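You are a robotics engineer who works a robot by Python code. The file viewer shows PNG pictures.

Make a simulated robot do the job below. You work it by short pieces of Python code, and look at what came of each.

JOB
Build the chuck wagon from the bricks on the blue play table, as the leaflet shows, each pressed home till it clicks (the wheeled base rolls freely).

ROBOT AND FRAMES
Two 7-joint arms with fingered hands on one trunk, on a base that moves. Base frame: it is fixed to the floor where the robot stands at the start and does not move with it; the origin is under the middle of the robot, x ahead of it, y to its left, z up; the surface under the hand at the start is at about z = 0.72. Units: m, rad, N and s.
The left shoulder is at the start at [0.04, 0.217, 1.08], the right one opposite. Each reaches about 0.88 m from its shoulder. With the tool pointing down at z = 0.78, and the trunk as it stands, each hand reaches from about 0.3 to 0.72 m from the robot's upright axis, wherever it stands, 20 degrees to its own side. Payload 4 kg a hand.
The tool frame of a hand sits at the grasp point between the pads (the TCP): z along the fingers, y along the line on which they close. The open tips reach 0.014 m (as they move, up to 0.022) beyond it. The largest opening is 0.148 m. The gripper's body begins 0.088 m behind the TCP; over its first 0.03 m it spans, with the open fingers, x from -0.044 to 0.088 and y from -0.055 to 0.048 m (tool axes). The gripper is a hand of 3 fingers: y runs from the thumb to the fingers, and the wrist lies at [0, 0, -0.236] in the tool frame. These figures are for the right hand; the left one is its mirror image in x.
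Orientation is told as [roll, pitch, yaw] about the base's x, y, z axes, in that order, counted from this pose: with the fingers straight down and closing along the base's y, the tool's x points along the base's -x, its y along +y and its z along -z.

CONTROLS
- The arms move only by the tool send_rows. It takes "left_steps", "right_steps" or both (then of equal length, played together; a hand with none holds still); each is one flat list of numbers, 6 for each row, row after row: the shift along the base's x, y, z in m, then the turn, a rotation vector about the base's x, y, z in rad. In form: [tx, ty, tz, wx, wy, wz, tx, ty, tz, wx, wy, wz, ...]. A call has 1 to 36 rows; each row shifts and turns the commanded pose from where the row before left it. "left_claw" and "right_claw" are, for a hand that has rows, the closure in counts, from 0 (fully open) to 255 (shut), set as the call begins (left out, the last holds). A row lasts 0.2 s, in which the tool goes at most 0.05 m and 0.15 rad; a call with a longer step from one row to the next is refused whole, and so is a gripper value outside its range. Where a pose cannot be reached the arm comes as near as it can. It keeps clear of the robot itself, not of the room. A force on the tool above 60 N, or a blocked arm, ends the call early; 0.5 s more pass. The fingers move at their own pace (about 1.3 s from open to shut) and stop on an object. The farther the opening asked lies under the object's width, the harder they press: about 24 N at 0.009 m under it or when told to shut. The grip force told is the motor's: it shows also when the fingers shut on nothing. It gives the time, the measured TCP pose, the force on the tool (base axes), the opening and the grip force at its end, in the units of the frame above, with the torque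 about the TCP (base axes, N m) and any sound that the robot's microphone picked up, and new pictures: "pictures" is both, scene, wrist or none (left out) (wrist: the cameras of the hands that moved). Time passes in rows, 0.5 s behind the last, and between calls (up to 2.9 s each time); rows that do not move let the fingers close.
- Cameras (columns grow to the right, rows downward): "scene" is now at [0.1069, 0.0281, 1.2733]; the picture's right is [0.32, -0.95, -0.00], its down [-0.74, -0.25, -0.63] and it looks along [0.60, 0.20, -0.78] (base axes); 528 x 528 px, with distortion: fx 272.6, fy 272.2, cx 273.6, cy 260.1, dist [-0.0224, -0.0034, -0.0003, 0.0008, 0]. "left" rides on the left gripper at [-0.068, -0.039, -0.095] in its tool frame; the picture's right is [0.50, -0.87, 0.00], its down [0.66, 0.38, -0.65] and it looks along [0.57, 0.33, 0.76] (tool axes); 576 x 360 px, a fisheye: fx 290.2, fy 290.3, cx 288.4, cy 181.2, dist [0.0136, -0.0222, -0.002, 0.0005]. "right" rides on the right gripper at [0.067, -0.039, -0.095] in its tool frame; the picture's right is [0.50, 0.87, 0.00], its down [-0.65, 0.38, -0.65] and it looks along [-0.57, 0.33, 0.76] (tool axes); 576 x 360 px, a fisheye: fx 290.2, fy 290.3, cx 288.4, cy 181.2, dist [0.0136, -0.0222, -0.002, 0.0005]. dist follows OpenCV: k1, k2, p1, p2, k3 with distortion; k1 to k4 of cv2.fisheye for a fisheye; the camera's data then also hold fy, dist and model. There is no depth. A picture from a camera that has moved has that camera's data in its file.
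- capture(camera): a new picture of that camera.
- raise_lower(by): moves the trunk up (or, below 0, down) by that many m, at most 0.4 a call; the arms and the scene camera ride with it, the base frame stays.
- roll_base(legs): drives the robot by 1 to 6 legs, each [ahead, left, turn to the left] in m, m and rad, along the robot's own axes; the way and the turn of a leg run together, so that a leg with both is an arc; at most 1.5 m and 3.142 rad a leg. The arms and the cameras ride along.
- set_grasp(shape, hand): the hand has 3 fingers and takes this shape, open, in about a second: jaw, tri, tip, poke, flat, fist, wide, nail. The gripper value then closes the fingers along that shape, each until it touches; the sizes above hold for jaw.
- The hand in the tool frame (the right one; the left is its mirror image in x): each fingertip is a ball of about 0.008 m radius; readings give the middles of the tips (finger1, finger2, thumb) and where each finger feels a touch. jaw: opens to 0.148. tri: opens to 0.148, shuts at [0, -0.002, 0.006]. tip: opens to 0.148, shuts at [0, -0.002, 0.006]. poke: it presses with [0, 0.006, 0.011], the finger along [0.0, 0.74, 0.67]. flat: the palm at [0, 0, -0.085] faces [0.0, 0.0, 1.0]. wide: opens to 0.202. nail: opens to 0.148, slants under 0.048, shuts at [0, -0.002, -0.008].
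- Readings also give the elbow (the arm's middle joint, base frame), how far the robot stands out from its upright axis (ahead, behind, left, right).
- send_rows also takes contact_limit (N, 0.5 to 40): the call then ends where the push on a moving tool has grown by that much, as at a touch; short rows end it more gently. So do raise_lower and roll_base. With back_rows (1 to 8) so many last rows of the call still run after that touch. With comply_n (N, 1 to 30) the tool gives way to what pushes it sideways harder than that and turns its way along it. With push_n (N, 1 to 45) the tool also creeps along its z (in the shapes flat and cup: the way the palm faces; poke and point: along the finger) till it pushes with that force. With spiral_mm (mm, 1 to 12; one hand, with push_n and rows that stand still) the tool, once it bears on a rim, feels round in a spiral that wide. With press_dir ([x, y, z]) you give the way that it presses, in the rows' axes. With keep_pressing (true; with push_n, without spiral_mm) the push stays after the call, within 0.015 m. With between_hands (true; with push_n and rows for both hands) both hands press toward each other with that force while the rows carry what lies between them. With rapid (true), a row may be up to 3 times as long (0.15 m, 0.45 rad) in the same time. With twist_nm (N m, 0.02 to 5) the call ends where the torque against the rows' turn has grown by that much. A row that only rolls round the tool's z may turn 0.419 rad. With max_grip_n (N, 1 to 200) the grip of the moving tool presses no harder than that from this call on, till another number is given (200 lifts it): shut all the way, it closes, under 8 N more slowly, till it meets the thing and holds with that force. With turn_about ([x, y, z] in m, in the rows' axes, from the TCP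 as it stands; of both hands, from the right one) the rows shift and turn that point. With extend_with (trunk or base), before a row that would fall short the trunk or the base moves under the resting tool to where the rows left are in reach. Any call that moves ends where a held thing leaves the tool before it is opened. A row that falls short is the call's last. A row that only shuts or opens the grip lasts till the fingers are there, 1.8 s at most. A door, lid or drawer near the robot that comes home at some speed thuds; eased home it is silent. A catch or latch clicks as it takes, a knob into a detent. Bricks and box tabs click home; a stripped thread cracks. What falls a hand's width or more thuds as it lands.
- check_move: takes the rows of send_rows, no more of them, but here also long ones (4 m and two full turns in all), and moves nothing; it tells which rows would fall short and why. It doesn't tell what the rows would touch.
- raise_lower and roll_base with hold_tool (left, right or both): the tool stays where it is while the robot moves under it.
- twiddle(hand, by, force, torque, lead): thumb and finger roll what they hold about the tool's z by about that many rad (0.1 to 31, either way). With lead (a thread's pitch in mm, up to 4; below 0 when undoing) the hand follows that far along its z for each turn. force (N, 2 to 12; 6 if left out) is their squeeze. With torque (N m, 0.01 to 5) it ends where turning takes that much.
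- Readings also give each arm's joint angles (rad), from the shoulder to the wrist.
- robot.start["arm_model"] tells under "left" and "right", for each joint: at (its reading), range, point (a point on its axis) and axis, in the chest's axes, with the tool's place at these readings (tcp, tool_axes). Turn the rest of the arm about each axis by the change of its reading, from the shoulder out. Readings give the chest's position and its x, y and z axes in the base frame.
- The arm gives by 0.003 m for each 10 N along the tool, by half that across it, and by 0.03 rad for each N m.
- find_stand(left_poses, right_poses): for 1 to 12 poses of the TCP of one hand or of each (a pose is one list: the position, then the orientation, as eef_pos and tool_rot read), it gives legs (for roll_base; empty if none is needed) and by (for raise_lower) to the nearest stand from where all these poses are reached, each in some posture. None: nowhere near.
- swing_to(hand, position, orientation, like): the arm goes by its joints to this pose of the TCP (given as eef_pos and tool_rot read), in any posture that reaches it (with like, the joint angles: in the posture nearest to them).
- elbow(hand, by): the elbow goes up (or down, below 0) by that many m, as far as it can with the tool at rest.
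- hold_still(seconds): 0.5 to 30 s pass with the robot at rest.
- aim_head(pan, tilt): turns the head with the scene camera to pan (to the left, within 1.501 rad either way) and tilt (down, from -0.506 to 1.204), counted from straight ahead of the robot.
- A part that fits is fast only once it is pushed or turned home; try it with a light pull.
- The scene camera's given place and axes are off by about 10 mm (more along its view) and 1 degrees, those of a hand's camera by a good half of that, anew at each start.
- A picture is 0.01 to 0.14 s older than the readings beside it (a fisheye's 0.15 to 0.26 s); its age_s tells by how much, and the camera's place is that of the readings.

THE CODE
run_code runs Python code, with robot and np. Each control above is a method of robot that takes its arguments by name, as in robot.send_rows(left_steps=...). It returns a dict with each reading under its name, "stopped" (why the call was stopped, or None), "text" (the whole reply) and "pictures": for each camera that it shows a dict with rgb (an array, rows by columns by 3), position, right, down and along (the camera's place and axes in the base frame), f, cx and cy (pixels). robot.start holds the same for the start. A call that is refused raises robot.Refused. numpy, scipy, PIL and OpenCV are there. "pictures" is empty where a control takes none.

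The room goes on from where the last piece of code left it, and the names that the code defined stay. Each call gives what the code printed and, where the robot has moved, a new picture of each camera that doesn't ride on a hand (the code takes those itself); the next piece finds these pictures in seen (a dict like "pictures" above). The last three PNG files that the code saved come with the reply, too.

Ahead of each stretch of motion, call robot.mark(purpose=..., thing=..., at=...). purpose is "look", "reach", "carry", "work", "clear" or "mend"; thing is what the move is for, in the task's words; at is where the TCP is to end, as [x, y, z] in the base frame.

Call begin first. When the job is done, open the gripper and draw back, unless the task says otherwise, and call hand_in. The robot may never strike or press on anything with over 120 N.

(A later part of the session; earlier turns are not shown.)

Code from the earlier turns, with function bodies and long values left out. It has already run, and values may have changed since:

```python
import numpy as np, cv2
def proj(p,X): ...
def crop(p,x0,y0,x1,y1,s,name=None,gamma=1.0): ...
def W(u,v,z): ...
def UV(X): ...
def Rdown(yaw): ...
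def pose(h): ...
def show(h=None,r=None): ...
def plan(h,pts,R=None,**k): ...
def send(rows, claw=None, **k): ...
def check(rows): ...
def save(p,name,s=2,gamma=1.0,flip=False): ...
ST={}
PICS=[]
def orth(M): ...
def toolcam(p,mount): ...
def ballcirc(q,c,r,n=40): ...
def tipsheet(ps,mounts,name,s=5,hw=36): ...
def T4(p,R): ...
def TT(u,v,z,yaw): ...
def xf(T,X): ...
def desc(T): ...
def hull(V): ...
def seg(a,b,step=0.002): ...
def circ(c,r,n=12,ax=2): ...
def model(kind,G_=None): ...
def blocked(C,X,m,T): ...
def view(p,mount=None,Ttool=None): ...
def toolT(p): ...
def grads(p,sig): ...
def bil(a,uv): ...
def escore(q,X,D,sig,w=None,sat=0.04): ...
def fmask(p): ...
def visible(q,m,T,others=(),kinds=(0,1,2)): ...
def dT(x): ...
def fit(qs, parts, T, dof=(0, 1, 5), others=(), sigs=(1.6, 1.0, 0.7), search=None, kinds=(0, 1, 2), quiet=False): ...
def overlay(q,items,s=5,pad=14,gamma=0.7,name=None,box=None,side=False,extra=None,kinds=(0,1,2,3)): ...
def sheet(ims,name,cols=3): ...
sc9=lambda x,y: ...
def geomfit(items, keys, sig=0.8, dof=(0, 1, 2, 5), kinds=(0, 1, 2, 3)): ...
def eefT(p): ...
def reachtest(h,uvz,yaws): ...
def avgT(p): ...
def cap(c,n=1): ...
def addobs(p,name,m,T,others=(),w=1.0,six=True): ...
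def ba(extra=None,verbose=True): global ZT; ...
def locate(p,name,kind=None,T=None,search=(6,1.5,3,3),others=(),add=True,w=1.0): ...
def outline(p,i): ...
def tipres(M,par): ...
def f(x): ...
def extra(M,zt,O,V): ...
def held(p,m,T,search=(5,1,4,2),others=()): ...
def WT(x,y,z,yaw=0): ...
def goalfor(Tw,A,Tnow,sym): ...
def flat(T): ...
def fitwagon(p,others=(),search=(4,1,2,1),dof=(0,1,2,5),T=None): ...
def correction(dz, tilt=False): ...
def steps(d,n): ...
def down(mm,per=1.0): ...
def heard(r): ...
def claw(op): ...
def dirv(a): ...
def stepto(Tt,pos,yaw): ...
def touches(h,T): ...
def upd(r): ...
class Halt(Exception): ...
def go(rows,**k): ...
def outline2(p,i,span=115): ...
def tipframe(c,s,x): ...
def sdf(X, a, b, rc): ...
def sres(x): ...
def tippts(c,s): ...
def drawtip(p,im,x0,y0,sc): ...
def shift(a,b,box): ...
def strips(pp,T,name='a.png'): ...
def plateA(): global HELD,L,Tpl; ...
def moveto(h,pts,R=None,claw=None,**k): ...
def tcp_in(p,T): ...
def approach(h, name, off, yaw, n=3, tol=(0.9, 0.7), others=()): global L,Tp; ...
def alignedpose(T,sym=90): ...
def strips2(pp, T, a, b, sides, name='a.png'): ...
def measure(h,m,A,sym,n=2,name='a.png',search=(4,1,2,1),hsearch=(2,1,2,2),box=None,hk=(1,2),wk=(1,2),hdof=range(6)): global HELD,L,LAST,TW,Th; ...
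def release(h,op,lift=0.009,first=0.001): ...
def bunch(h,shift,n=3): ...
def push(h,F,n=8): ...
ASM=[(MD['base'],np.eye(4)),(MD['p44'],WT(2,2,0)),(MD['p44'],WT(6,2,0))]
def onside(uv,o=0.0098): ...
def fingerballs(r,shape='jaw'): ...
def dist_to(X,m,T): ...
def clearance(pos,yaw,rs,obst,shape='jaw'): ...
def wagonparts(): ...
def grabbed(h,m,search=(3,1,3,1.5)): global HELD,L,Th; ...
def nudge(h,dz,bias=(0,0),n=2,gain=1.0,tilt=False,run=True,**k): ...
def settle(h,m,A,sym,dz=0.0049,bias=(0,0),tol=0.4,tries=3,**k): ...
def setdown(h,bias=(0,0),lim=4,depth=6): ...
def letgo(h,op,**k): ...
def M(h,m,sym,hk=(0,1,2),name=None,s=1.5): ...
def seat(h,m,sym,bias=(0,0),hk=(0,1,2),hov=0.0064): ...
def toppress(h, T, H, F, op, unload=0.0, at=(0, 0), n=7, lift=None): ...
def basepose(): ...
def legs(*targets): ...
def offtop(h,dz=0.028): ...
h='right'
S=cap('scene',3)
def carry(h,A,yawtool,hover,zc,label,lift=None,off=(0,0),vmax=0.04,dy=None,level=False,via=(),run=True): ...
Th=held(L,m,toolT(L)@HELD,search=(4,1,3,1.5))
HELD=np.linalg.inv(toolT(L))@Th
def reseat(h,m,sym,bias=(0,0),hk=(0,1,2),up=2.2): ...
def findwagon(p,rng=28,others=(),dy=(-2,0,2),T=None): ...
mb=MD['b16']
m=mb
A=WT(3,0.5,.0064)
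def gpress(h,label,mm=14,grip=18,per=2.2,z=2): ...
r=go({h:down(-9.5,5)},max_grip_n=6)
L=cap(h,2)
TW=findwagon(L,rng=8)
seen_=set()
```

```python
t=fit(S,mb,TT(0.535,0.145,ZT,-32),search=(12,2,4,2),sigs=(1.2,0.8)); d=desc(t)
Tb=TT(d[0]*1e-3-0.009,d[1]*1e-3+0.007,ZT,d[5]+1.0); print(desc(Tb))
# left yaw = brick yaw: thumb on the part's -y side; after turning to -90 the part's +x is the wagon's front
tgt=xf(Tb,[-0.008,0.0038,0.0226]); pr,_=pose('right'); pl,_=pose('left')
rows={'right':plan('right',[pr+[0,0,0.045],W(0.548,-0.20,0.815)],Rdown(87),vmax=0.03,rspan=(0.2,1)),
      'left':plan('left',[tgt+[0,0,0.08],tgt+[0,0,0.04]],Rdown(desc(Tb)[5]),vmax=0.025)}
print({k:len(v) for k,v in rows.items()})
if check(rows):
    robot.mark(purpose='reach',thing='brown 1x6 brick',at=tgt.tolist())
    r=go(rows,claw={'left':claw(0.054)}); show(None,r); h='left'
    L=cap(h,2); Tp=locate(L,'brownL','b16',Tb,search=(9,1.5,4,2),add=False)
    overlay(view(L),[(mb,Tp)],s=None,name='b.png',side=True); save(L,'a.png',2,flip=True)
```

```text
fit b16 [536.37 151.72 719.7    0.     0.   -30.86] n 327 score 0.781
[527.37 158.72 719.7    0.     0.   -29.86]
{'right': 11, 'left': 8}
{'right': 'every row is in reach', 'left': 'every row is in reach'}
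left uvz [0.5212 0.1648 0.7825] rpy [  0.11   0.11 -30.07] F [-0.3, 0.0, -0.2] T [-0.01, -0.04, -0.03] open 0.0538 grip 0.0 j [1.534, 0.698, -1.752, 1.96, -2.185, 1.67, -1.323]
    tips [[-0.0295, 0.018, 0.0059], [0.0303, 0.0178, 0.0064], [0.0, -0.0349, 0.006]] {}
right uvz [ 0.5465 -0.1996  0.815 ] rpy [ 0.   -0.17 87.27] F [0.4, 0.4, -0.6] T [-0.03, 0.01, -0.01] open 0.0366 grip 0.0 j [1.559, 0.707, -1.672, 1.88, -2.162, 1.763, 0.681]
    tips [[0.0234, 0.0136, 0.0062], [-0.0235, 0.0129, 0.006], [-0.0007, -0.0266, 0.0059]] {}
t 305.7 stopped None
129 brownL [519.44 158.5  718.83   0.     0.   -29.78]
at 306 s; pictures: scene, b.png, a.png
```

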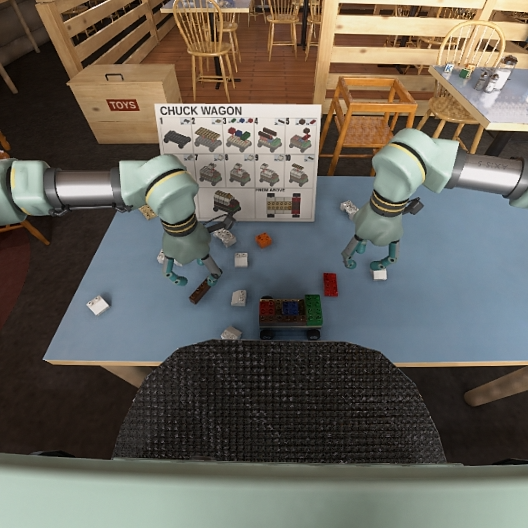

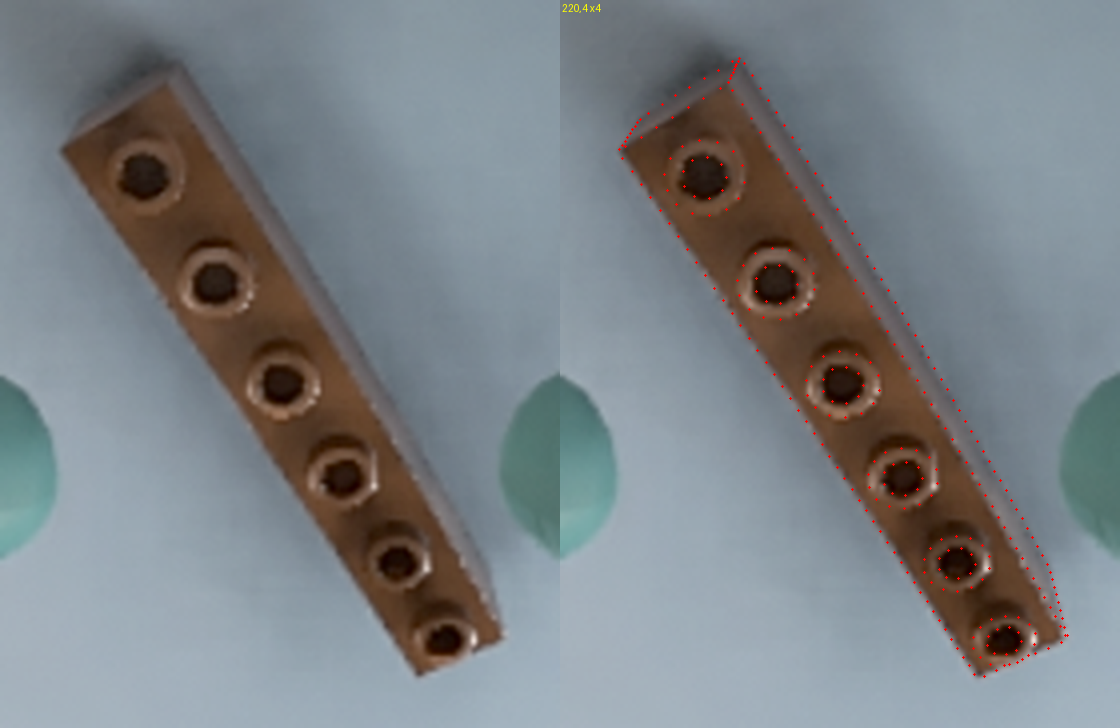

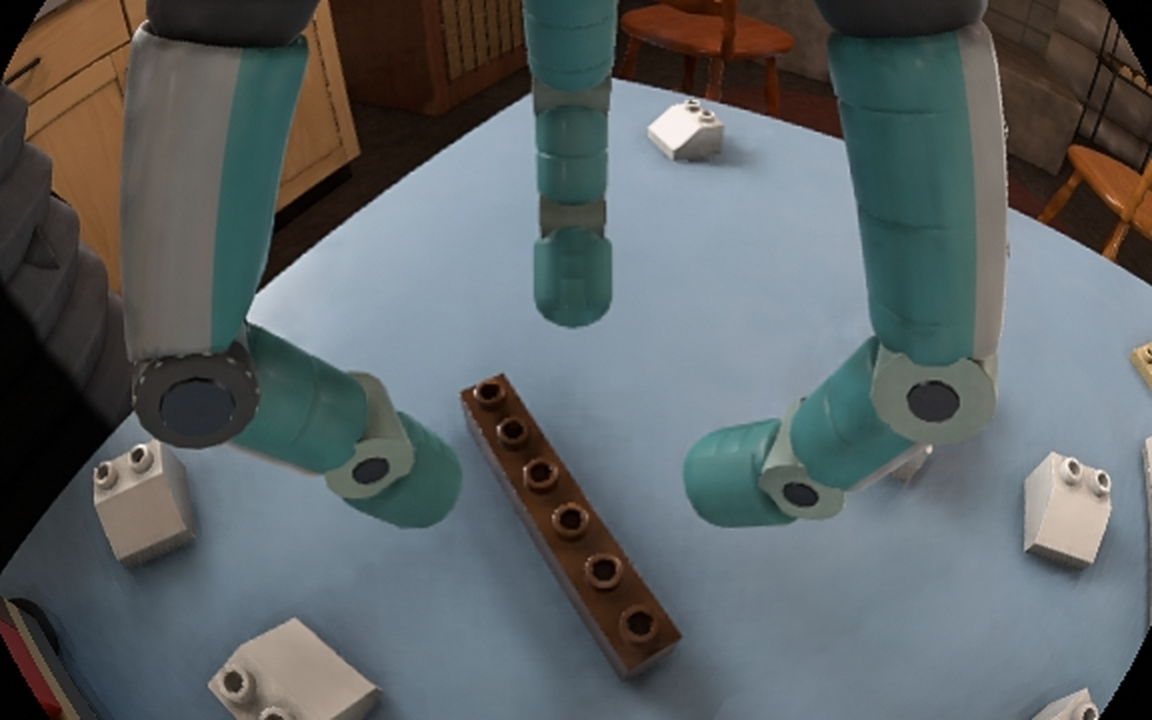

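```python
m=mb; PL1=L
approach(h,'brownL',(-8,3.6,22.4),-29.8,n=4,tol=(1.2,1.2))
r=go({h:np.zeros((1,6))},claw={h:claw(0.010)},max_grip_n=5); show(h,r)
grabbed(h,m); overlay(view(L),[(m,Th)],s=None,name='a.png',side=True,pad=30)
R_=cap('right',2); save(R_,'b.png',2,flip=True); t=findwagon(R_,rng=8)
```

```text
fit b16 [519.51 158.21 717.64   0.     0.   -29.89] n 325 score 0.830
  err [-0.63  1.71  0.65]
fit b16 [520.48 156.25 718.7    0.     0.   -29.78] n 325 score 0.824
  err [-0.38  1.19 -0.76]
left uvz [0.516  0.1656 0.7405] rpy [  0.11   0.11 -29.96] F [0.7, -0.3, -0.3] T [0.0, 0.03, 0.01] open 0.0538 grip 0.1 j [1.452, 0.695, -1.778, 1.953, -2.248, 1.606, -1.279]
    tips [[-0.0295, 0.018, 0.0059], [0.0303, 0.0178, 0.0064], [0.0, -0.0349, 0.006]] {}
t 307.6 stopped None
left uvz [0.5159 0.1654 0.7402] rpy [  0.11   0.11 -30.07] F [-0.3, 0.6, 0.5] T [0.03, -0.01, 0.03] open 0.0159 grip 5.0 j [1.452, 0.695, -1.778, 1.953, -2.248, 1.606, -1.279]
    tips [[-0.0121, 0.0099, 0.0053], [0.0104, 0.0086, 0.0052], [0.0003, -0.0168, 0.0062]] {'left_touch': [[-0.0118, 0.0038, 0.007], [0.0101, 0.0042, 0.0074], [-0.0002, -0.0115, 0.0065]]}
t 309.0 stopped None
fit b16 [520.77 157.81 718.88   1.72   0.34 -30.02] n 271 score 0.789
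held [-7.9251 -3.1327 21.132 ]
   tip [ 4.1 13.5 15.5] touch [ 3.8  7.3 13.9]
   tip [-18.4  12.2  15.5] touch [-18.1   7.7  13.5]
   tip [ -8.3 -13.2  15.3] touch [-7.8 -8.  14.8]
fit base [441.16 -39.75 751.76   0.     0.   -89.04] n 762 score 0.670
at 309 s; pictures: scene, a.png, b.png
```

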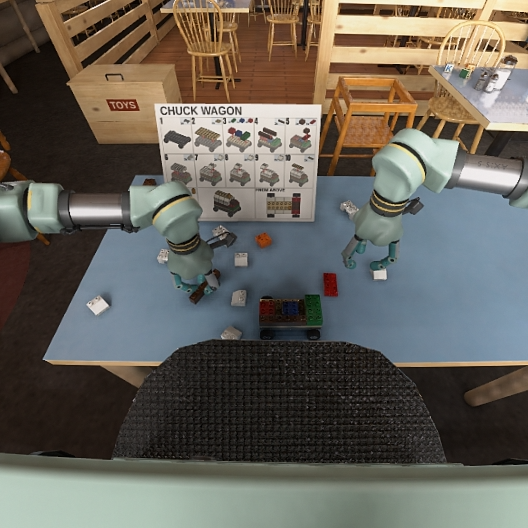

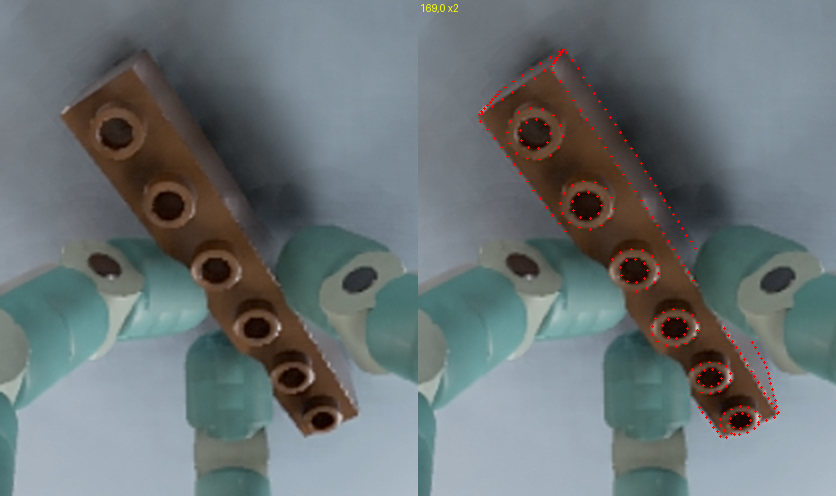

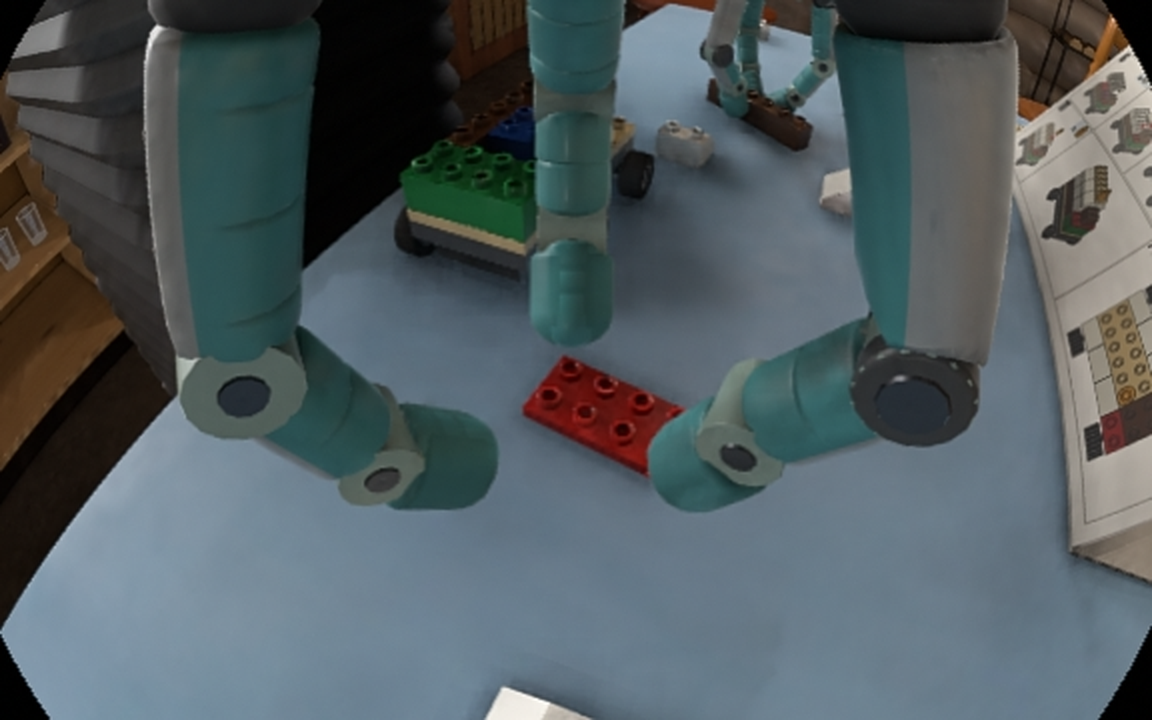

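```python
A=WT(3,3.5,.0064); SYM=180; TW=t
carry(h,A,-90,0.017,0.80,'brown 1x6 brick',off=(-2,3.5),level=True)
measure(h,m,A,180,search=(5,1,1,1),hsearch=(2,1,2,1),hk=(0,1,2)); touches(h,HELD)
```

```text
tool yaw -30.034135203685537 -> -89.0448909424089 11 rows; tilt [-0.8  1.6 -0. ]
{'left': 'every row is in reach'}
left uvz [ 0.4691 -0.0132  0.7975] rpy [ -2.01  -0.63 -88.34] F [0.0, -0.4, -0.3] T [-0.02, -0.02, 0.0] open 0.0155 grip 4.6 j [1.623, 0.244, -1.785, 1.925, -2.046, 1.611, -1.92]
    tips [[-0.0107, 0.0087, 0.0049], [0.0104, 0.0086, 0.0052], [0.0003, -0.0168, 0.0062]] {'left_touch': [[-0.0125, 0.0036, 0.0071], [0.0111, 0.0037, 0.0069], [0.0001, -0.0114, 0.0057]]}
t 311.7 stopped None
fit b16 [466.03 -22.41 776.18   0.19  -0.18 -88.66] n 277 score 0.780
fit base [441.   -40.23 748.56   0.     0.   -88.73] n 324 score 0.608
OFF mm [-1.26  1.43 21.21] deg [ 0.19 -0.18  0.07] | all edges [-1.39  1.33 21.  ] | held [-8.25 -3.3  20.69]
   tip [ 2.3 12.6 15.3] touch [ 4.1  7.4 13.3]
   tip [-18.8  12.4  14.9] touch [-19.5   7.4  13.4]
   tip [ -8.6 -13.   14.9] touch [-8.4 -7.6 15.2]
at 312 s; pictures: scene, a.png
```

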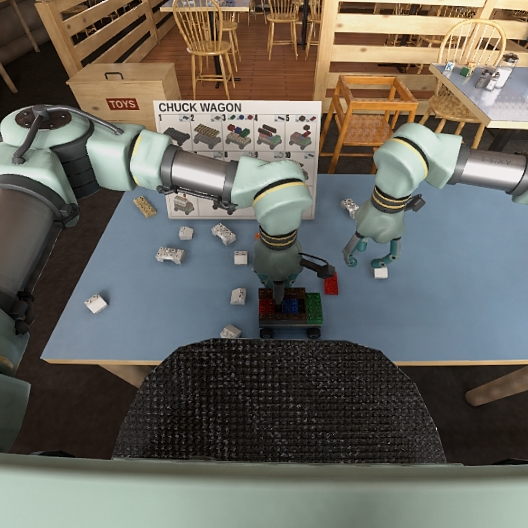

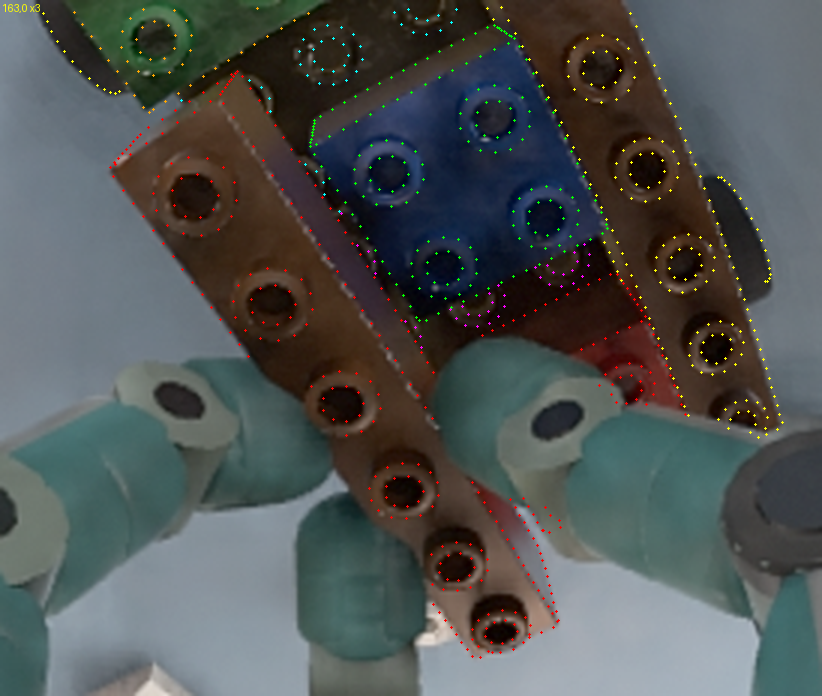

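```python
nudge(h,0.012,bias=(-0.7,0.7),n=3); M(h,m,180); show(h)
```

```text
fit b16 [465.96 -20.35 766.8   -0.13  -0.4  -89.32] n 274 score 0.779
fit base [441.53 -38.04 751.46   0.     0.   -88.63] n 296 score 0.623
OFF mm [-1.1   0.84  8.94] deg [-0.13 -0.4  -0.69] | all edges [-1.05  0.79  9.05] | held [-8.2  -3.32 20.73]
left uvz [ 0.4688 -0.0117  0.7876] rpy [ -1.95  -0.63 -88.8 ] F [-0.2, -0.5, 0.3] T [0.0, -0.03, -0.02] open 0.0154 grip 4.7 j [1.607, 0.244, -1.799, 1.922, -2.058, 1.597, -1.922]
    tips [[-0.0107, 0.0087, 0.0049], [0.0104, 0.0086, 0.0052], [0.0003, -0.0168, 0.0062]] {}
t 313.6 stopped None
at 314 s; pictures: scene
```

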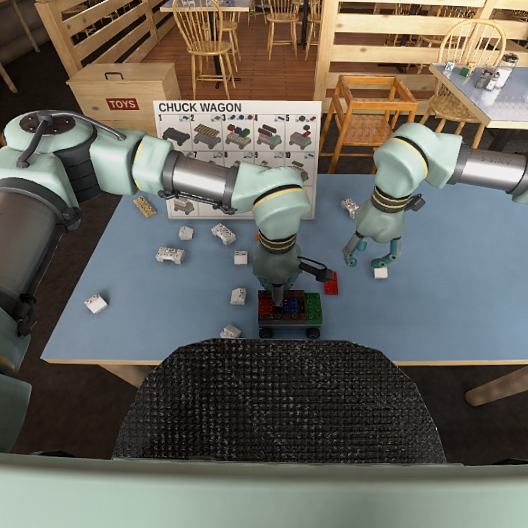

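```python
setdown(h,bias=(0.0,-0.15),lim=3.5,depth=8.5); M(h,m,180,name='a.png')
```

```text
left uvz [ 0.4684 -0.0125  0.7808] rpy [ -1.6   -0.46 -87.94] F [0.7, -0.2, 3.4] T [-0.02, 0.0, -0.02] open 0.0168 grip 5.4 j [1.595, 0.236, -1.805, 1.92, -2.075, 1.592, -1.895]
    tips [[-0.0112, 0.0092, 0.0043], [0.0104, 0.0086, 0.0052], [0.0003, -0.0168, 0.0062]] {'left_touch': [[-0.0114, 0.0043, 0.0082], [0.0102, 0.0036, 0.0091], [-0.0008, -0.0121, 0.0055]]}
t 316.5 stopped None
fit b16 [465.45 -22.4  759.98   0.21   0.05 -88.49] n 278 score 0.769
fit base [441.73 -39.51 750.73   0.     0.   -88.5 ] n 323 score 0.630
OFF mm [-0.48  0.16  2.85] deg [0.21 0.05 0.01] | all edges [-0.38  0.17  2.99] | held [-7.9  -3.5  20.72]
at 317 s; pictures: scene, a.png
```

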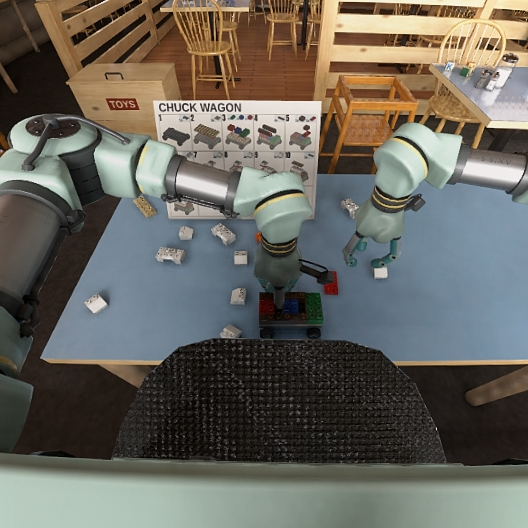

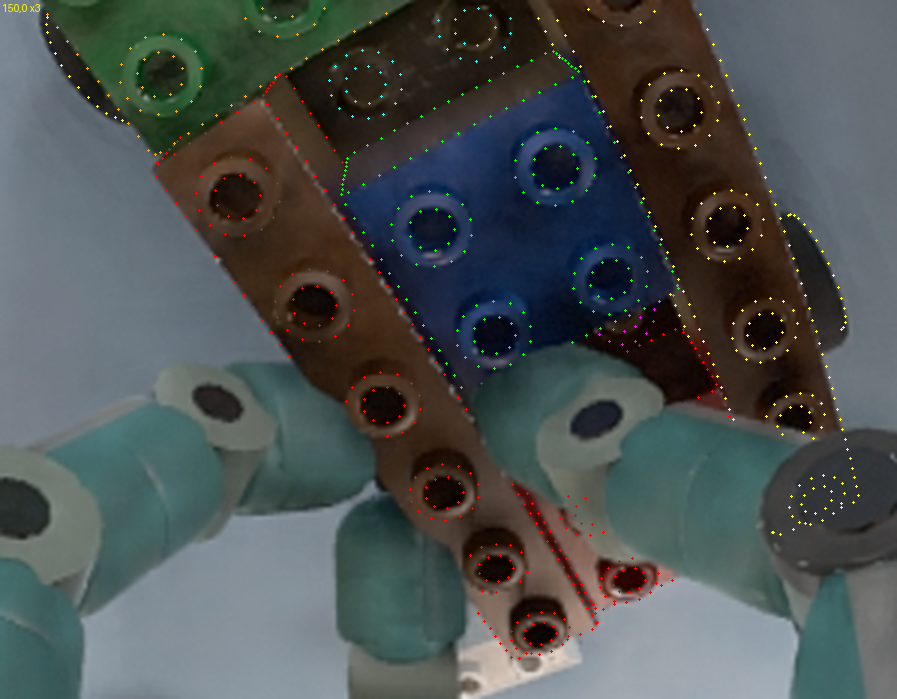

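```python
r=gpress(h,'brown 1x6 brick',mm=13); M(h,m,180,s=3)
if r.get('heard')=='click':
    ASM.append((m,A))
    robot.mark(purpose='clear',thing='brown 1x6 brick',at=(pose(h)[0]+[0,0,0.04]).tolist())
    r=go({h:down(-9.5,5)},max_grip_n=6); show(h,r)
    try: letgo(h,0.036)
    except Halt as e: print(e)
    L=cap(h,2); TW=findwagon(L,rng=8); overlay(view(L),wagonparts(),s=3,name='a.png')
```

```text
left uvz [ 0.4677 -0.0152  0.776 ] rpy [ -1.78  -0.86 -88.  ] F [-3.0, -0.7, 25.1] T [-0.05, 0.18, 0.0] open 0.0167 grip 18.5 j [1.583, 0.236, -1.812, 1.908, -2.079, 1.58, -1.899]
    tips [[-0.0066, 0.0097, 0.0027], [0.0044, 0.0092, 0.003], [0.0001, -0.0158, 0.0048]] {'left_touch': [None, None, [-0.0002, -0.0135, 0.0082]]}
t 318.3 stopped None
HEARD None
fit b16 [465.15 -24.7  758.2    0.09  -1.34 -88.6 ] n 287 score 0.801
fit base [441.27 -41.68 750.92   0.     0.   -88.65] n 329 score 0.610
OFF mm [-0.41  0.28  0.88] deg [ 0.09 -1.34  0.05] | all edges [-0.26  0.28  0.95] | held [-8.09 -3.08 17.61]
at 318 s; pictures: scene
```

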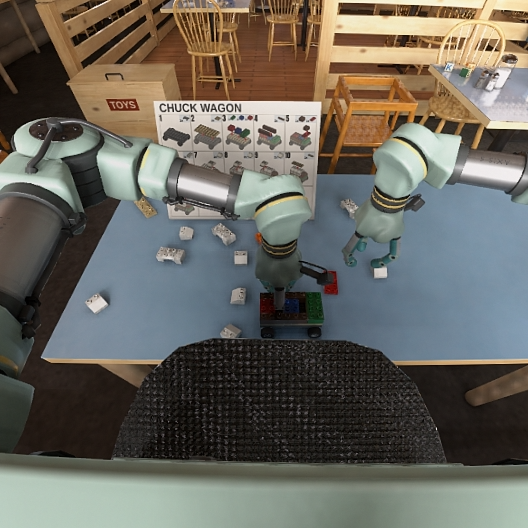

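```python
r=gpress(h,'brown 1x6 brick',mm=4.5,grip=24,z=4); M(h,m,180,s=3,name='a.png')
```

```text
left uvz [ 0.4667 -0.0154  0.7753] rpy [ -1.95  -0.97 -88.  ] F [-4.7, -1.1, 32.6] T [-0.06, 0.34, 0.0] open 0.0176 grip 20.7 j [1.58, 0.236, -1.812, 1.904, -2.075, 1.576, -1.902]
    tips [[-0.0056, 0.0104, 0.0017], [0.0049, 0.0091, 0.0035], [0.0003, -0.0153, 0.004]] {'left_touch': [None, None, [0.0005, -0.0126, 0.0083]]}
t 319.8 stopped None
HEARD None
fit b16 [464.88 -24.35 758.54  -0.18  -0.63 -88.61] n 289 score 0.801
fit base [440.92 -41.64 751.97   0.     0.   -88.71] n 335 score 0.589
OFF mm [-0.74  0.34  0.16] deg [-0.18 -0.63  0.1 ] | all edges [-0.52  0.37  0.41] | held [-7.85 -2.09 16.96]
at 320 s; pictures: scene, a.png
```

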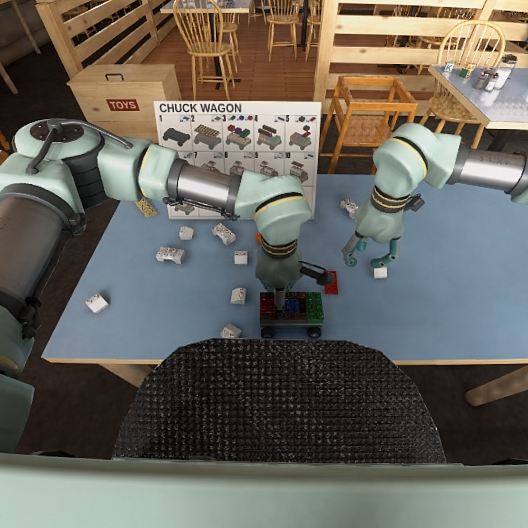

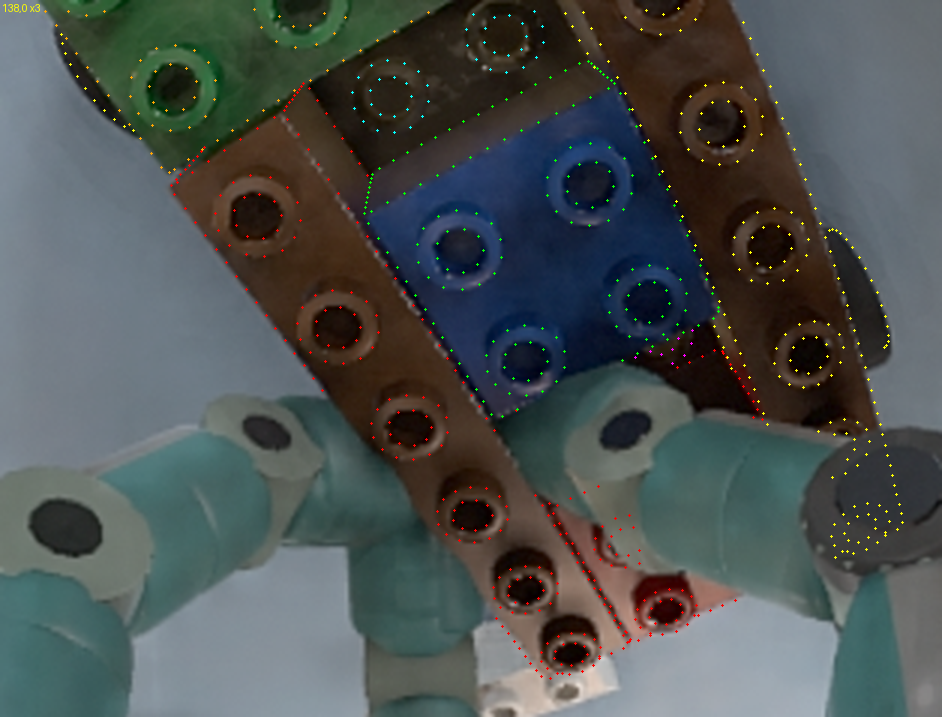

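```python
robot.mark(purpose='work',thing='brown 1x6 brick',at=xf(TW@WT(5,3.1,.045),[0,0,0]).tolist())
r=go({h:down(-14,5)},max_grip_n=6); show(h,r)
letgo(h,0.036)
L=cap(h,2); ASM.append((m,A)); TW=findwagon(L,rng=8); overlay(view(L),wagonparts(),s=3,name='a.png')
t=fit(view(L),m,TW@A,dof=range(6),sigs=(0.9,0.7)); print(desc(TW@A))
```

```text
left uvz [ 0.4679 -0.0138  0.7758] rpy [ -2.06  -0.57 -87.82] F [-1.5, -0.4, 4.6] T [-0.03, 0.11, 0.03] open 0.0151 grip 6.7 j [1.588, 0.236, -1.812, 1.913, -2.073, 1.581, -1.897]
    tips [[-0.0066, 0.0098, 0.0029], [0.0058, 0.0088, 0.0034], [-0.0001, -0.0171, 0.0062]] {'left_touch': [[-0.0052, 0.0062, 0.003], [0.0041, 0.0058, 0.0048], [0.0001, -0.0126, 0.0069]]}
t 320.9 stopped None
left uvz [ 0.4676 -0.0133  0.7761] rpy [ -2.12  -0.46 -87.94] F [-0.2, 0.2, 0.0] T [-0.03, 0.02, -0.02] open 0.0368 grip 0.1 j [1.59, 0.236, -1.813, 1.916, -2.073, 1.583, -1.895]
    tips [[-0.0216, 0.0135, 0.0047], [0.0223, 0.0126, 0.0051], [0.0003, -0.0257, 0.0061]] {}
t 323.3 stopped None
fit base [441.25 -38.73 750.71   0.     0.   -88.36] n 782 score 0.669
fit b16 [465.27 -21.53 757.19   1.34  -0.62 -88.71] n 306 score 0.735
[464.78 -22.05 757.11   0.     0.   -88.36]
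at 323 s; pictures: scene, a.png
```

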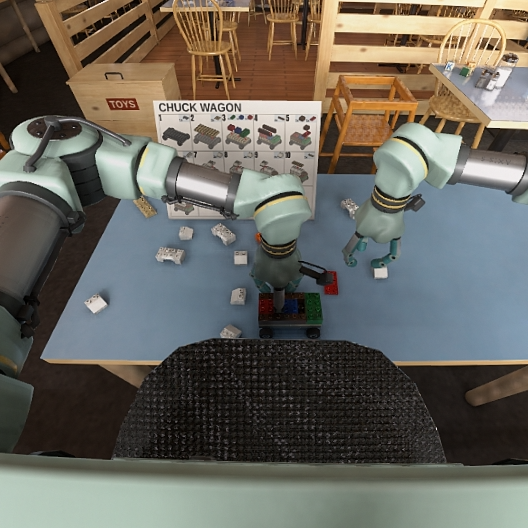

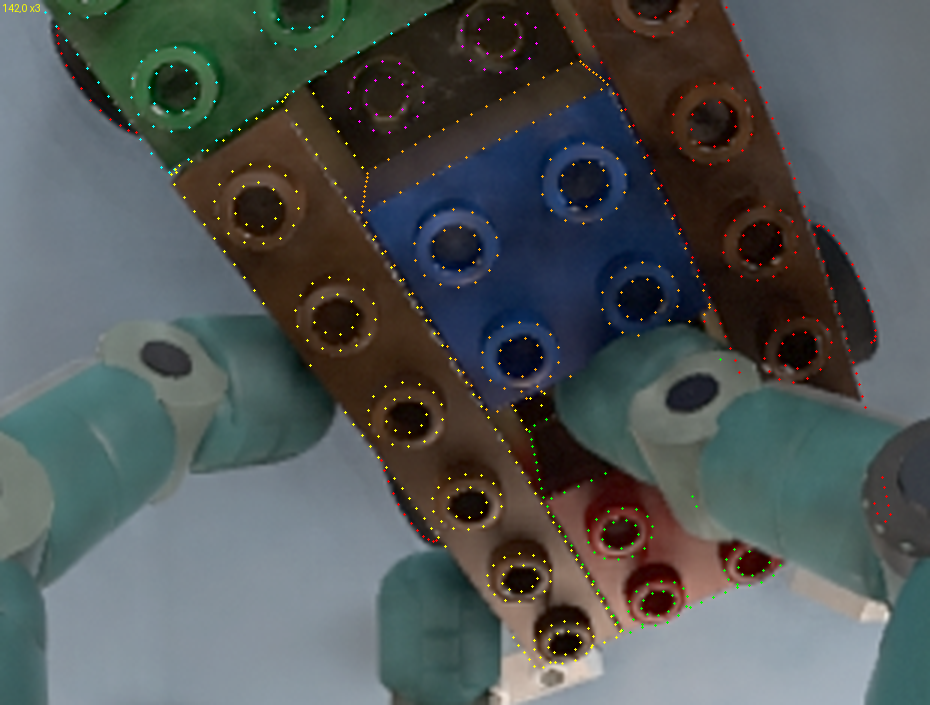

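```python
def overpress(h,pos,yaw,op,F,n=6,gap=0.004):
    # pos: TCP at first touch; rise, go over it closing the fingers, press
    Tt=toolT(L); top=np.asarray(pos)+[0,0,gap]; dz=top[2]-Tt[2,3]
    if dz>0.002: go({h:steps([0,0,dz,0,0,0],max(2,int(dz/0.012)+1))})
    d=stepto(Tt,top,yaw)
    if dz>0.002: d[2]=0
    go({h:steps(d,max(3,int(np.linalg.norm(d[:3])/0.015)+1,int(np.linalg.norm(d[3:])/0.13)+1))},claw={h:claw(op)},max_grip_n=200)
    return push(h,F,n)
r=overpress(h,xf(TW@WT(5.06,3.14,.0064+.0232+.0153),[0,0,0]),desc(TW)[5],0.007,22)
L=cap(h,2); TW=findwagon(L,rng=8); touches(h,np.linalg.inv(toolT(L))@TW); overlay(view(L),wagonparts(),s=3,name='a.png')
```

```text
left uvz [ 0.4615 -0.0562  0.7962] rpy [  0.8   -0.4  -88.34] F [1.6, -0.5, 23.0] T [0.02, -0.05, -0.02] open 0.0075 grip 0.2 j [1.63, 0.113, -1.794, 1.88, -2.077, 1.606, -1.827]
    tips [[-0.0082, 0.005, 0.0046], [0.0093, 0.0056, 0.0047], [-0.0002, -0.0107, 0.0049]] {'left_touch': [[-0.0079, 0.0038, 0.0134], [0.0099, 0.0016, 0.0144], None]}
t 327.4 stopped None
HEARD None
fit base [440.93 -39.74 751.2    0.     0.   -88.56] n 934 score 0.725
   tip [25.9 25.5 39.7] touch [25.7 24.4 30.9]
   tip [ 8.4 26.  39.5] touch [ 7.9 22.2 29.8]
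   tip [18.   9.8 39.1] touch None
at 327 s; pictures: scene, a.png
```

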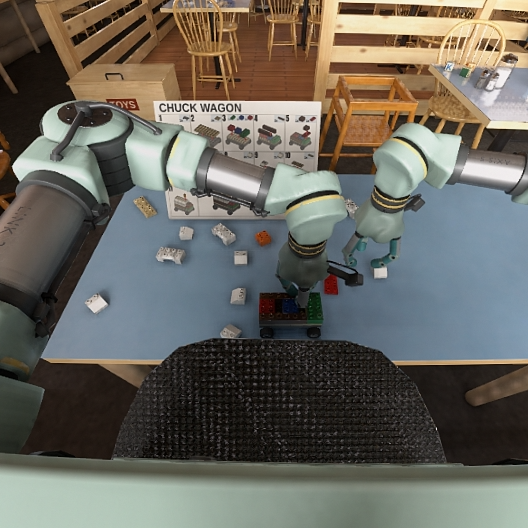

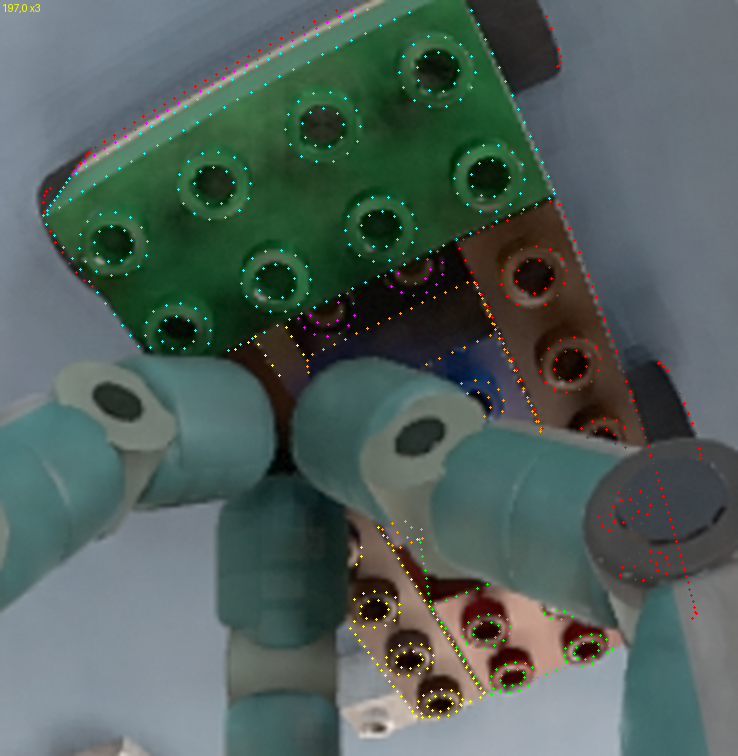

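```python
R_=cap('right',6); q=view(R_); t=findwagon(R_,rng=4)
overlay(q,[(mm,t@B) for mm,B in ASM],s=4,name='a.png',side=True)
c=proj(q,xf(t@A,[0,0,0.01]))[0].astype(int); crop(R_,c[0]-50,c[1]-40,c[0]+50,c[1]+40,10,gamma=0.55).rotate(180).save('b.png')
print(ST['text'])
```

```text
fit base [442.39 -40.12 751.82   0.     0.   -88.89] n 653 score 0.728
t: 327.4
left_eef_pos: [0.4608, 0.062, 0.7962]
left_tool_rot: [0.014, -0.007, -1.287]
left_wrist_force: [1.6, -0.5, 23.0]
left_mean force: [1.09, 0.1, 16.2]
left_ft_torque: [0.02, -0.05, -0.02]
left_opening: 0.0075
left_gripper_force: 0.2
left_shape: jaw
left_fingertips: [[-0.0082, 0.005, 0.0046], [0.0093, 0.0056, 0.0047], [-0.0002, -0.0107, 0.0049]]
left_touch: [[-0.0079, 0.0038, 0.0134], [0.0099, 0.0016, 0.0144], -]
left_joint angles: [1.63, 0.113, -1.794, 1.88, -2.077, 1.606, -1.827]
left_elbow: [0.4065, 0.331, 1.0905]
right_eef_pos: [0.5807, -0.0556, 0.8149]
right_tool_rot: [0.0, -0.003, 1.778]
right_wrist_force: [-0.2, 0.5, 0.8]
right_mean force: [0.05, 0.04, 0.07]
right_ft_torque: [-0.02, -0.01, -0.02]
right_opening: 0.0366
right_gripper_force: 0.2
right_shape: jaw
right_fingertips: [[0.0234, 0.0136, 0.0062], [-0.0235, 0.0129, 0.006], [-0.0007, -0.0266, 0.0059]]
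right_joint angles: [1.574, 0.705, -1.669, 1.88, -2.152, 1.777, 0.674]
right_elbow: [0.5036, -0.3268, 1.0791]
left joints allow a turn about the tool's z of: [1.222, -5.411]
trunk travel left (down, up): [-0.251, 0.255]
robot x, y, heading: [0.0691, 0.0069, 0.255]
stands out: [0.544, 0.276, 0.293, 0.498]
chest position: [0.0745, 0.0056, 1.0812]
chest axes: [[0.9679, 0.2511, -0.0031], [-0.2511, 0.9679, 0.001], [0.0032, -0.0002, 1.0]]
head pan, tilt: [0.0, 0.901]
at 327 s; pictures: a.png, b.png
```

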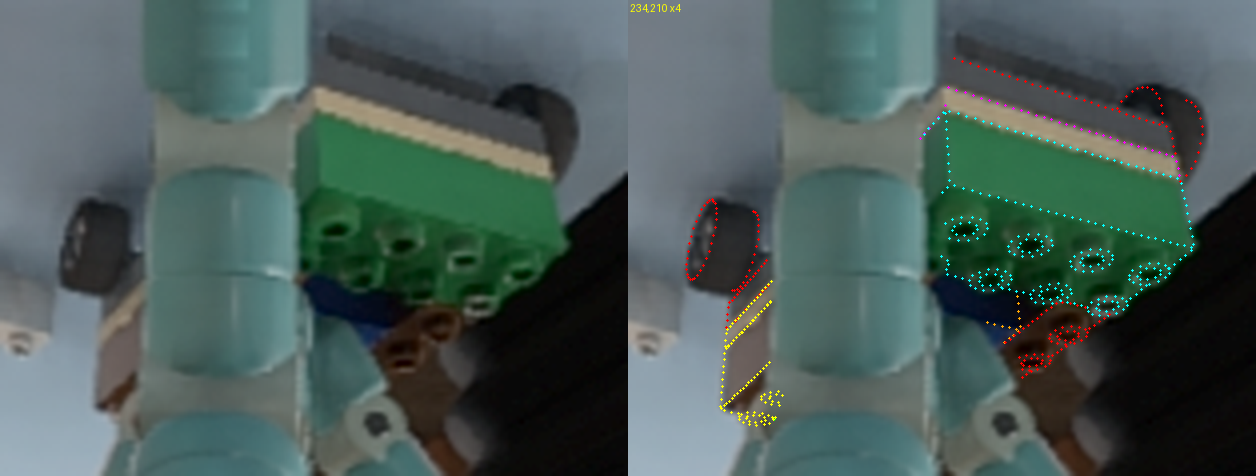

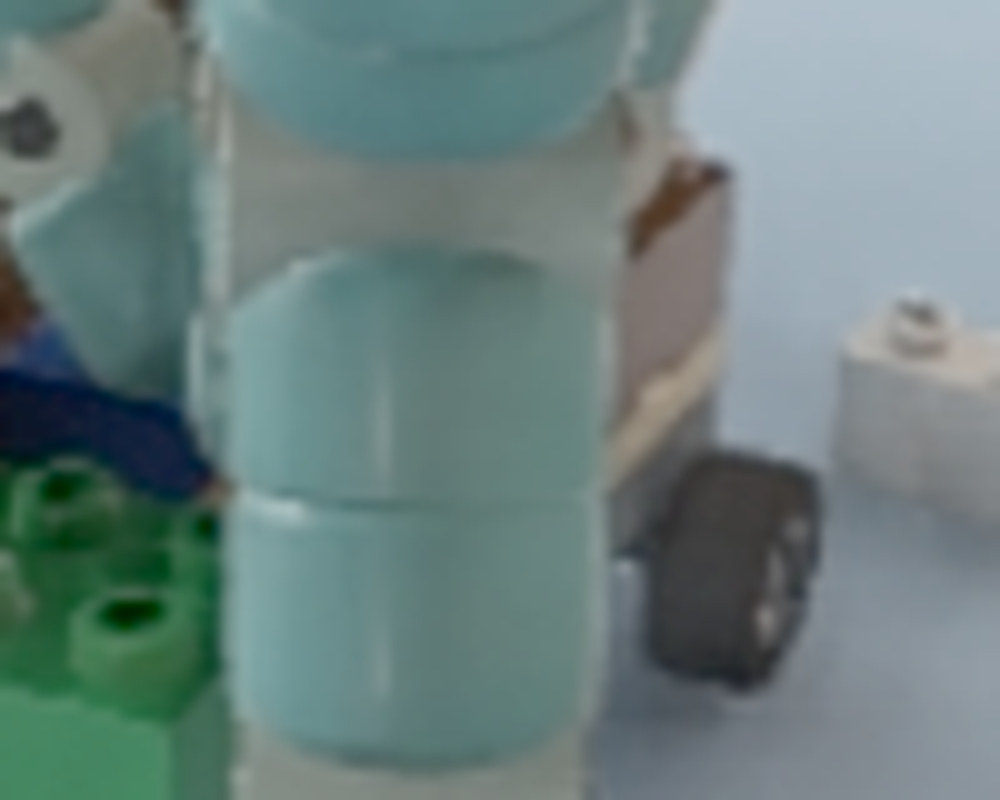

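```python
r=push(h,33,8)
L=cap(h,2); TW=findwagon(L,rng=4); touches(h,np.linalg.inv(toolT(L))@TW); overlay(view(L),wagonparts(),s=3,name='a.png')
t=fit(view(L),m,TW@A,dof=(2,),sigs=(0.9,0.7)); print(desc(TW@A))
```

```text
left uvz [ 0.4611 -0.0577  0.7957] rpy [  0.92  -0.4  -88.34] F [-1.5, -0.1, 34.7] T [0.09, -0.02, 0.01] open 0.0055 grip 0.1 j [1.628, 0.112, -1.794, 1.876, -2.077, 1.604, -1.827]
    tips [[-0.0086, 0.0056, 0.0056], [0.0093, 0.0056, 0.0047], [-0.0001, -0.0107, 0.0059]] {'left_touch': [[-0.0077, 0.0038, 0.0152], [0.0089, 0.0011, 0.0145], [0.0054, -0.0132, 0.0146]]}
t 329.7 stopped None
HEARD None
fit base [441.37 -40.92 751.06   0.     0.   -88.42] n 954 score 0.715
   tip [26.3 25.4 39. ] touch [25.5 23.8 29.4]
   tip [ 8.4 25.4 39.8] touch [ 8.9 21.  29.9]
   tip [17.8  9.1 38.4] touch [12.4  6.8 29.6]
fit b16 [464.92 -24.26 757.66   0.     0.   -88.42] n 182 score 0.653
[464.92 -24.26 757.46   0.     0.   -88.42]
at 330 s; pictures: scene, a.png
```

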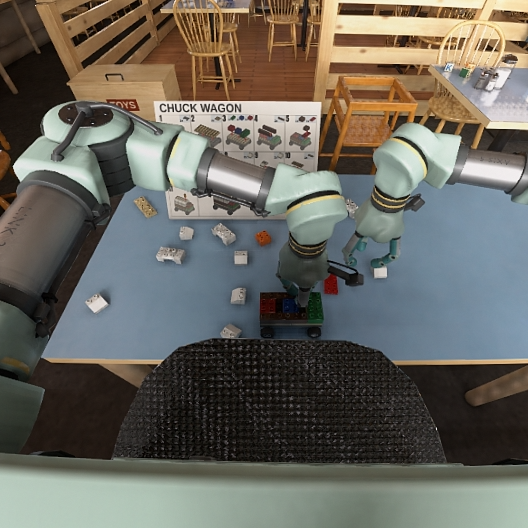

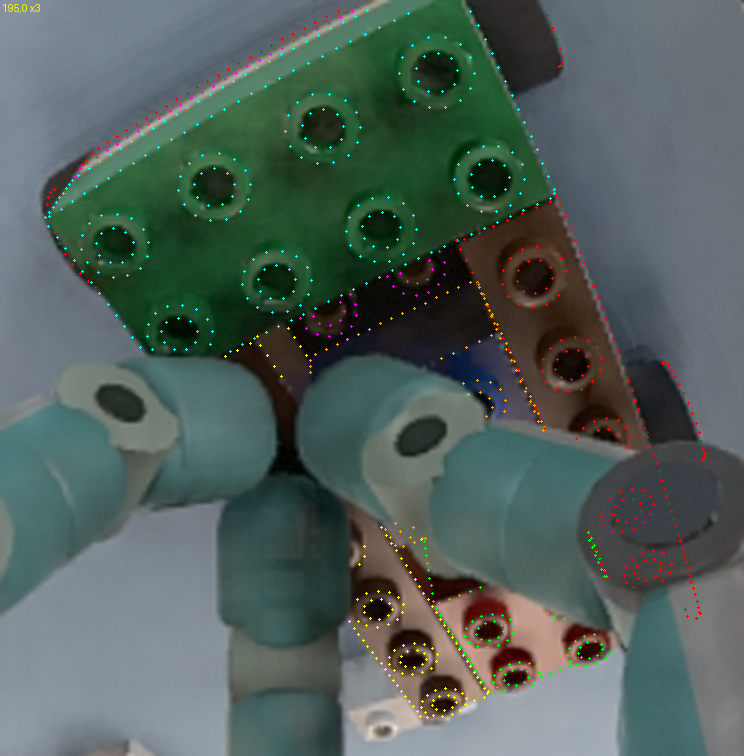

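```python
SOUNDS=[]
def _wrap(name):
    f=getattr(robot,name)
    def g(*a,**k):
        r=f(*a,**k)
        if isinstance(r,dict) and r.get('heard'): SOUNDS.append((r.get('t'),name,r['heard'])); print('   ## heard',r['heard'],'in',name)
        return r
    return g
class RB:
    def __init__(s,r): s._r=r; s._c={}
    def __getattr__(s,n): return s._c.get(n) or getattr(s._r,n)
_robot=robot; rb=RB(_robot)
for n in ('send_rows','capture','hold_still','set_grasp','roll_base','check_move'): rb._c[n]=_wrap(n)
robot=rb
def overpress(h,pos,yaw,op,F,n=6,gap=0.004,unload=0.0):
    Tt=toolT(L); top=np.asarray(pos)+[0,0,gap]; dz=top[2]-Tt[2,3]
    if dz>0.002:
        r=send({h:steps([0,0,dz+unload,0,0,0],max(2,int((dz+unload)/0.012)+1))})
        if r['stopped']: raise Halt(r['stopped'])
    d=stepto(Tt,top,yaw)
    if dz>0.002: d[2]=0
    go({h:steps(d,max(3,int(np.linalg.norm(d[:3])/0.015)+1,int(np.linalg.norm(d[3:])/0.13)+1))},claw={h:claw(op)},max_grip_n=200)
    print('over at',UV(pose(h)[0]),'wanted',UV(top))
    return push(h,F,n)
robot.mark(purpose='work',thing='brown 1x6 brick',at=xf(TW@WT(2.5,2.92,.045),[0,0,0]).tolist())
r=overpress(h,xf(TW@WT(2.55,2.9,.0064+.0232+.0153),[0,0,0]),desc(TW)[5],0.021,30,n=8,unload=0.011)
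L=cap(h,2); TW=findwagon(L,rng=8); touches(h,np.linalg.inv(toolT(L))@TW); overlay(view(L),wagonparts(),s=3,name='a.png')
```

```text
over at [ 0.455  -0.0146  0.7972] wanted [ 0.4551 -0.0173  0.8   ]
left uvz [ 0.4561 -0.0154  0.7956] rpy [  0.4    0.   -88.63] F [0.7, 0.4, 31.9] T [0.13, -0.22, -0.02] open 0.0209 grip 0.0 j [1.644, 0.22, -1.819, 1.984, -2.077, 1.59, -1.827]
    tips [[-0.0149, 0.0077, 0.0048], [0.0153, 0.0083, 0.0052], [0.0001, -0.0171, 0.0064]] {'left_touch': [[-0.0138, 0.0073, 0.0143], [0.0144, 0.007, 0.0142], None]}
t 334.6 stopped None
HEARD None
fit base [441.87 -41.08 750.73   0.     0.   -88.66] n 723 score 0.415
   tip [-9.7 23.3 39.8] touch [-10.8  23.   30.3]
   tip [-39.9  23.9  39.4] touch [-39.   22.7  30.4]
   tip [-24.7  -1.5  38. ] touch None
at 335 s; pictures: scene, a.png
```

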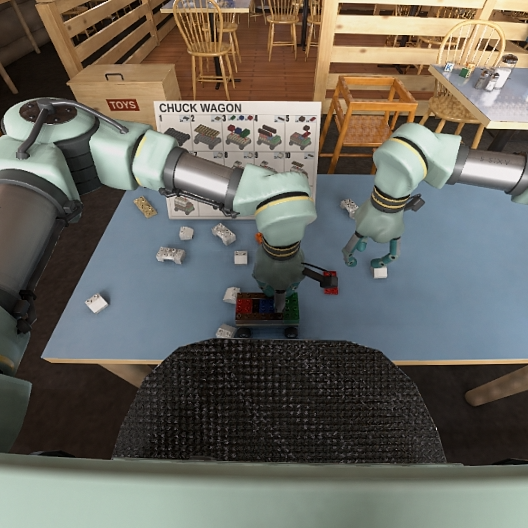

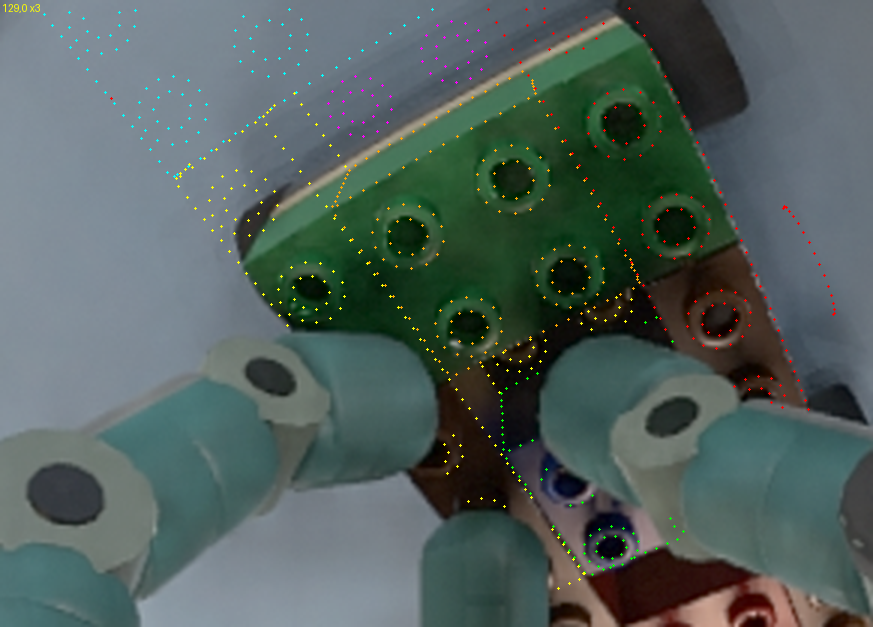

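```python
TW=findwagon(L,rng=8,T=TW@dT([-48,0,0,0,0,0])); touches(h,np.linalg.inv(toolT(L))@TW)
S=cap('scene',4); crop(S,195,270,325,350,8,gamma=0.7).save('c.png')
R_=cap('right',6); q=view(R_); t=findwagon(R_,rng=4)
overlay(q,[(mm,t@B) for mm,B in ASM],s=4,name='a.png',side=True,pad=30)
save(L,'b.png',2,flip=True,gamma=0.7); print(SOUNDS)
```

```text
fit base [440.57   6.88 750.85   0.     0.   -88.44] n 920 score 0.842
   tip [38.3 23.4 39.7] touch [37.2 23.  30.2]
   tip [ 8.1 24.1 39.3] touch [ 9.  22.8 30.3]
   tip [23.2 -1.4 37.9] touch None
fit base [441.38   7.15 751.93   0.     0.   -88.33] n 540 score 0.773
[]
at 335 s; pictures: c.png, a.png, b.png
```

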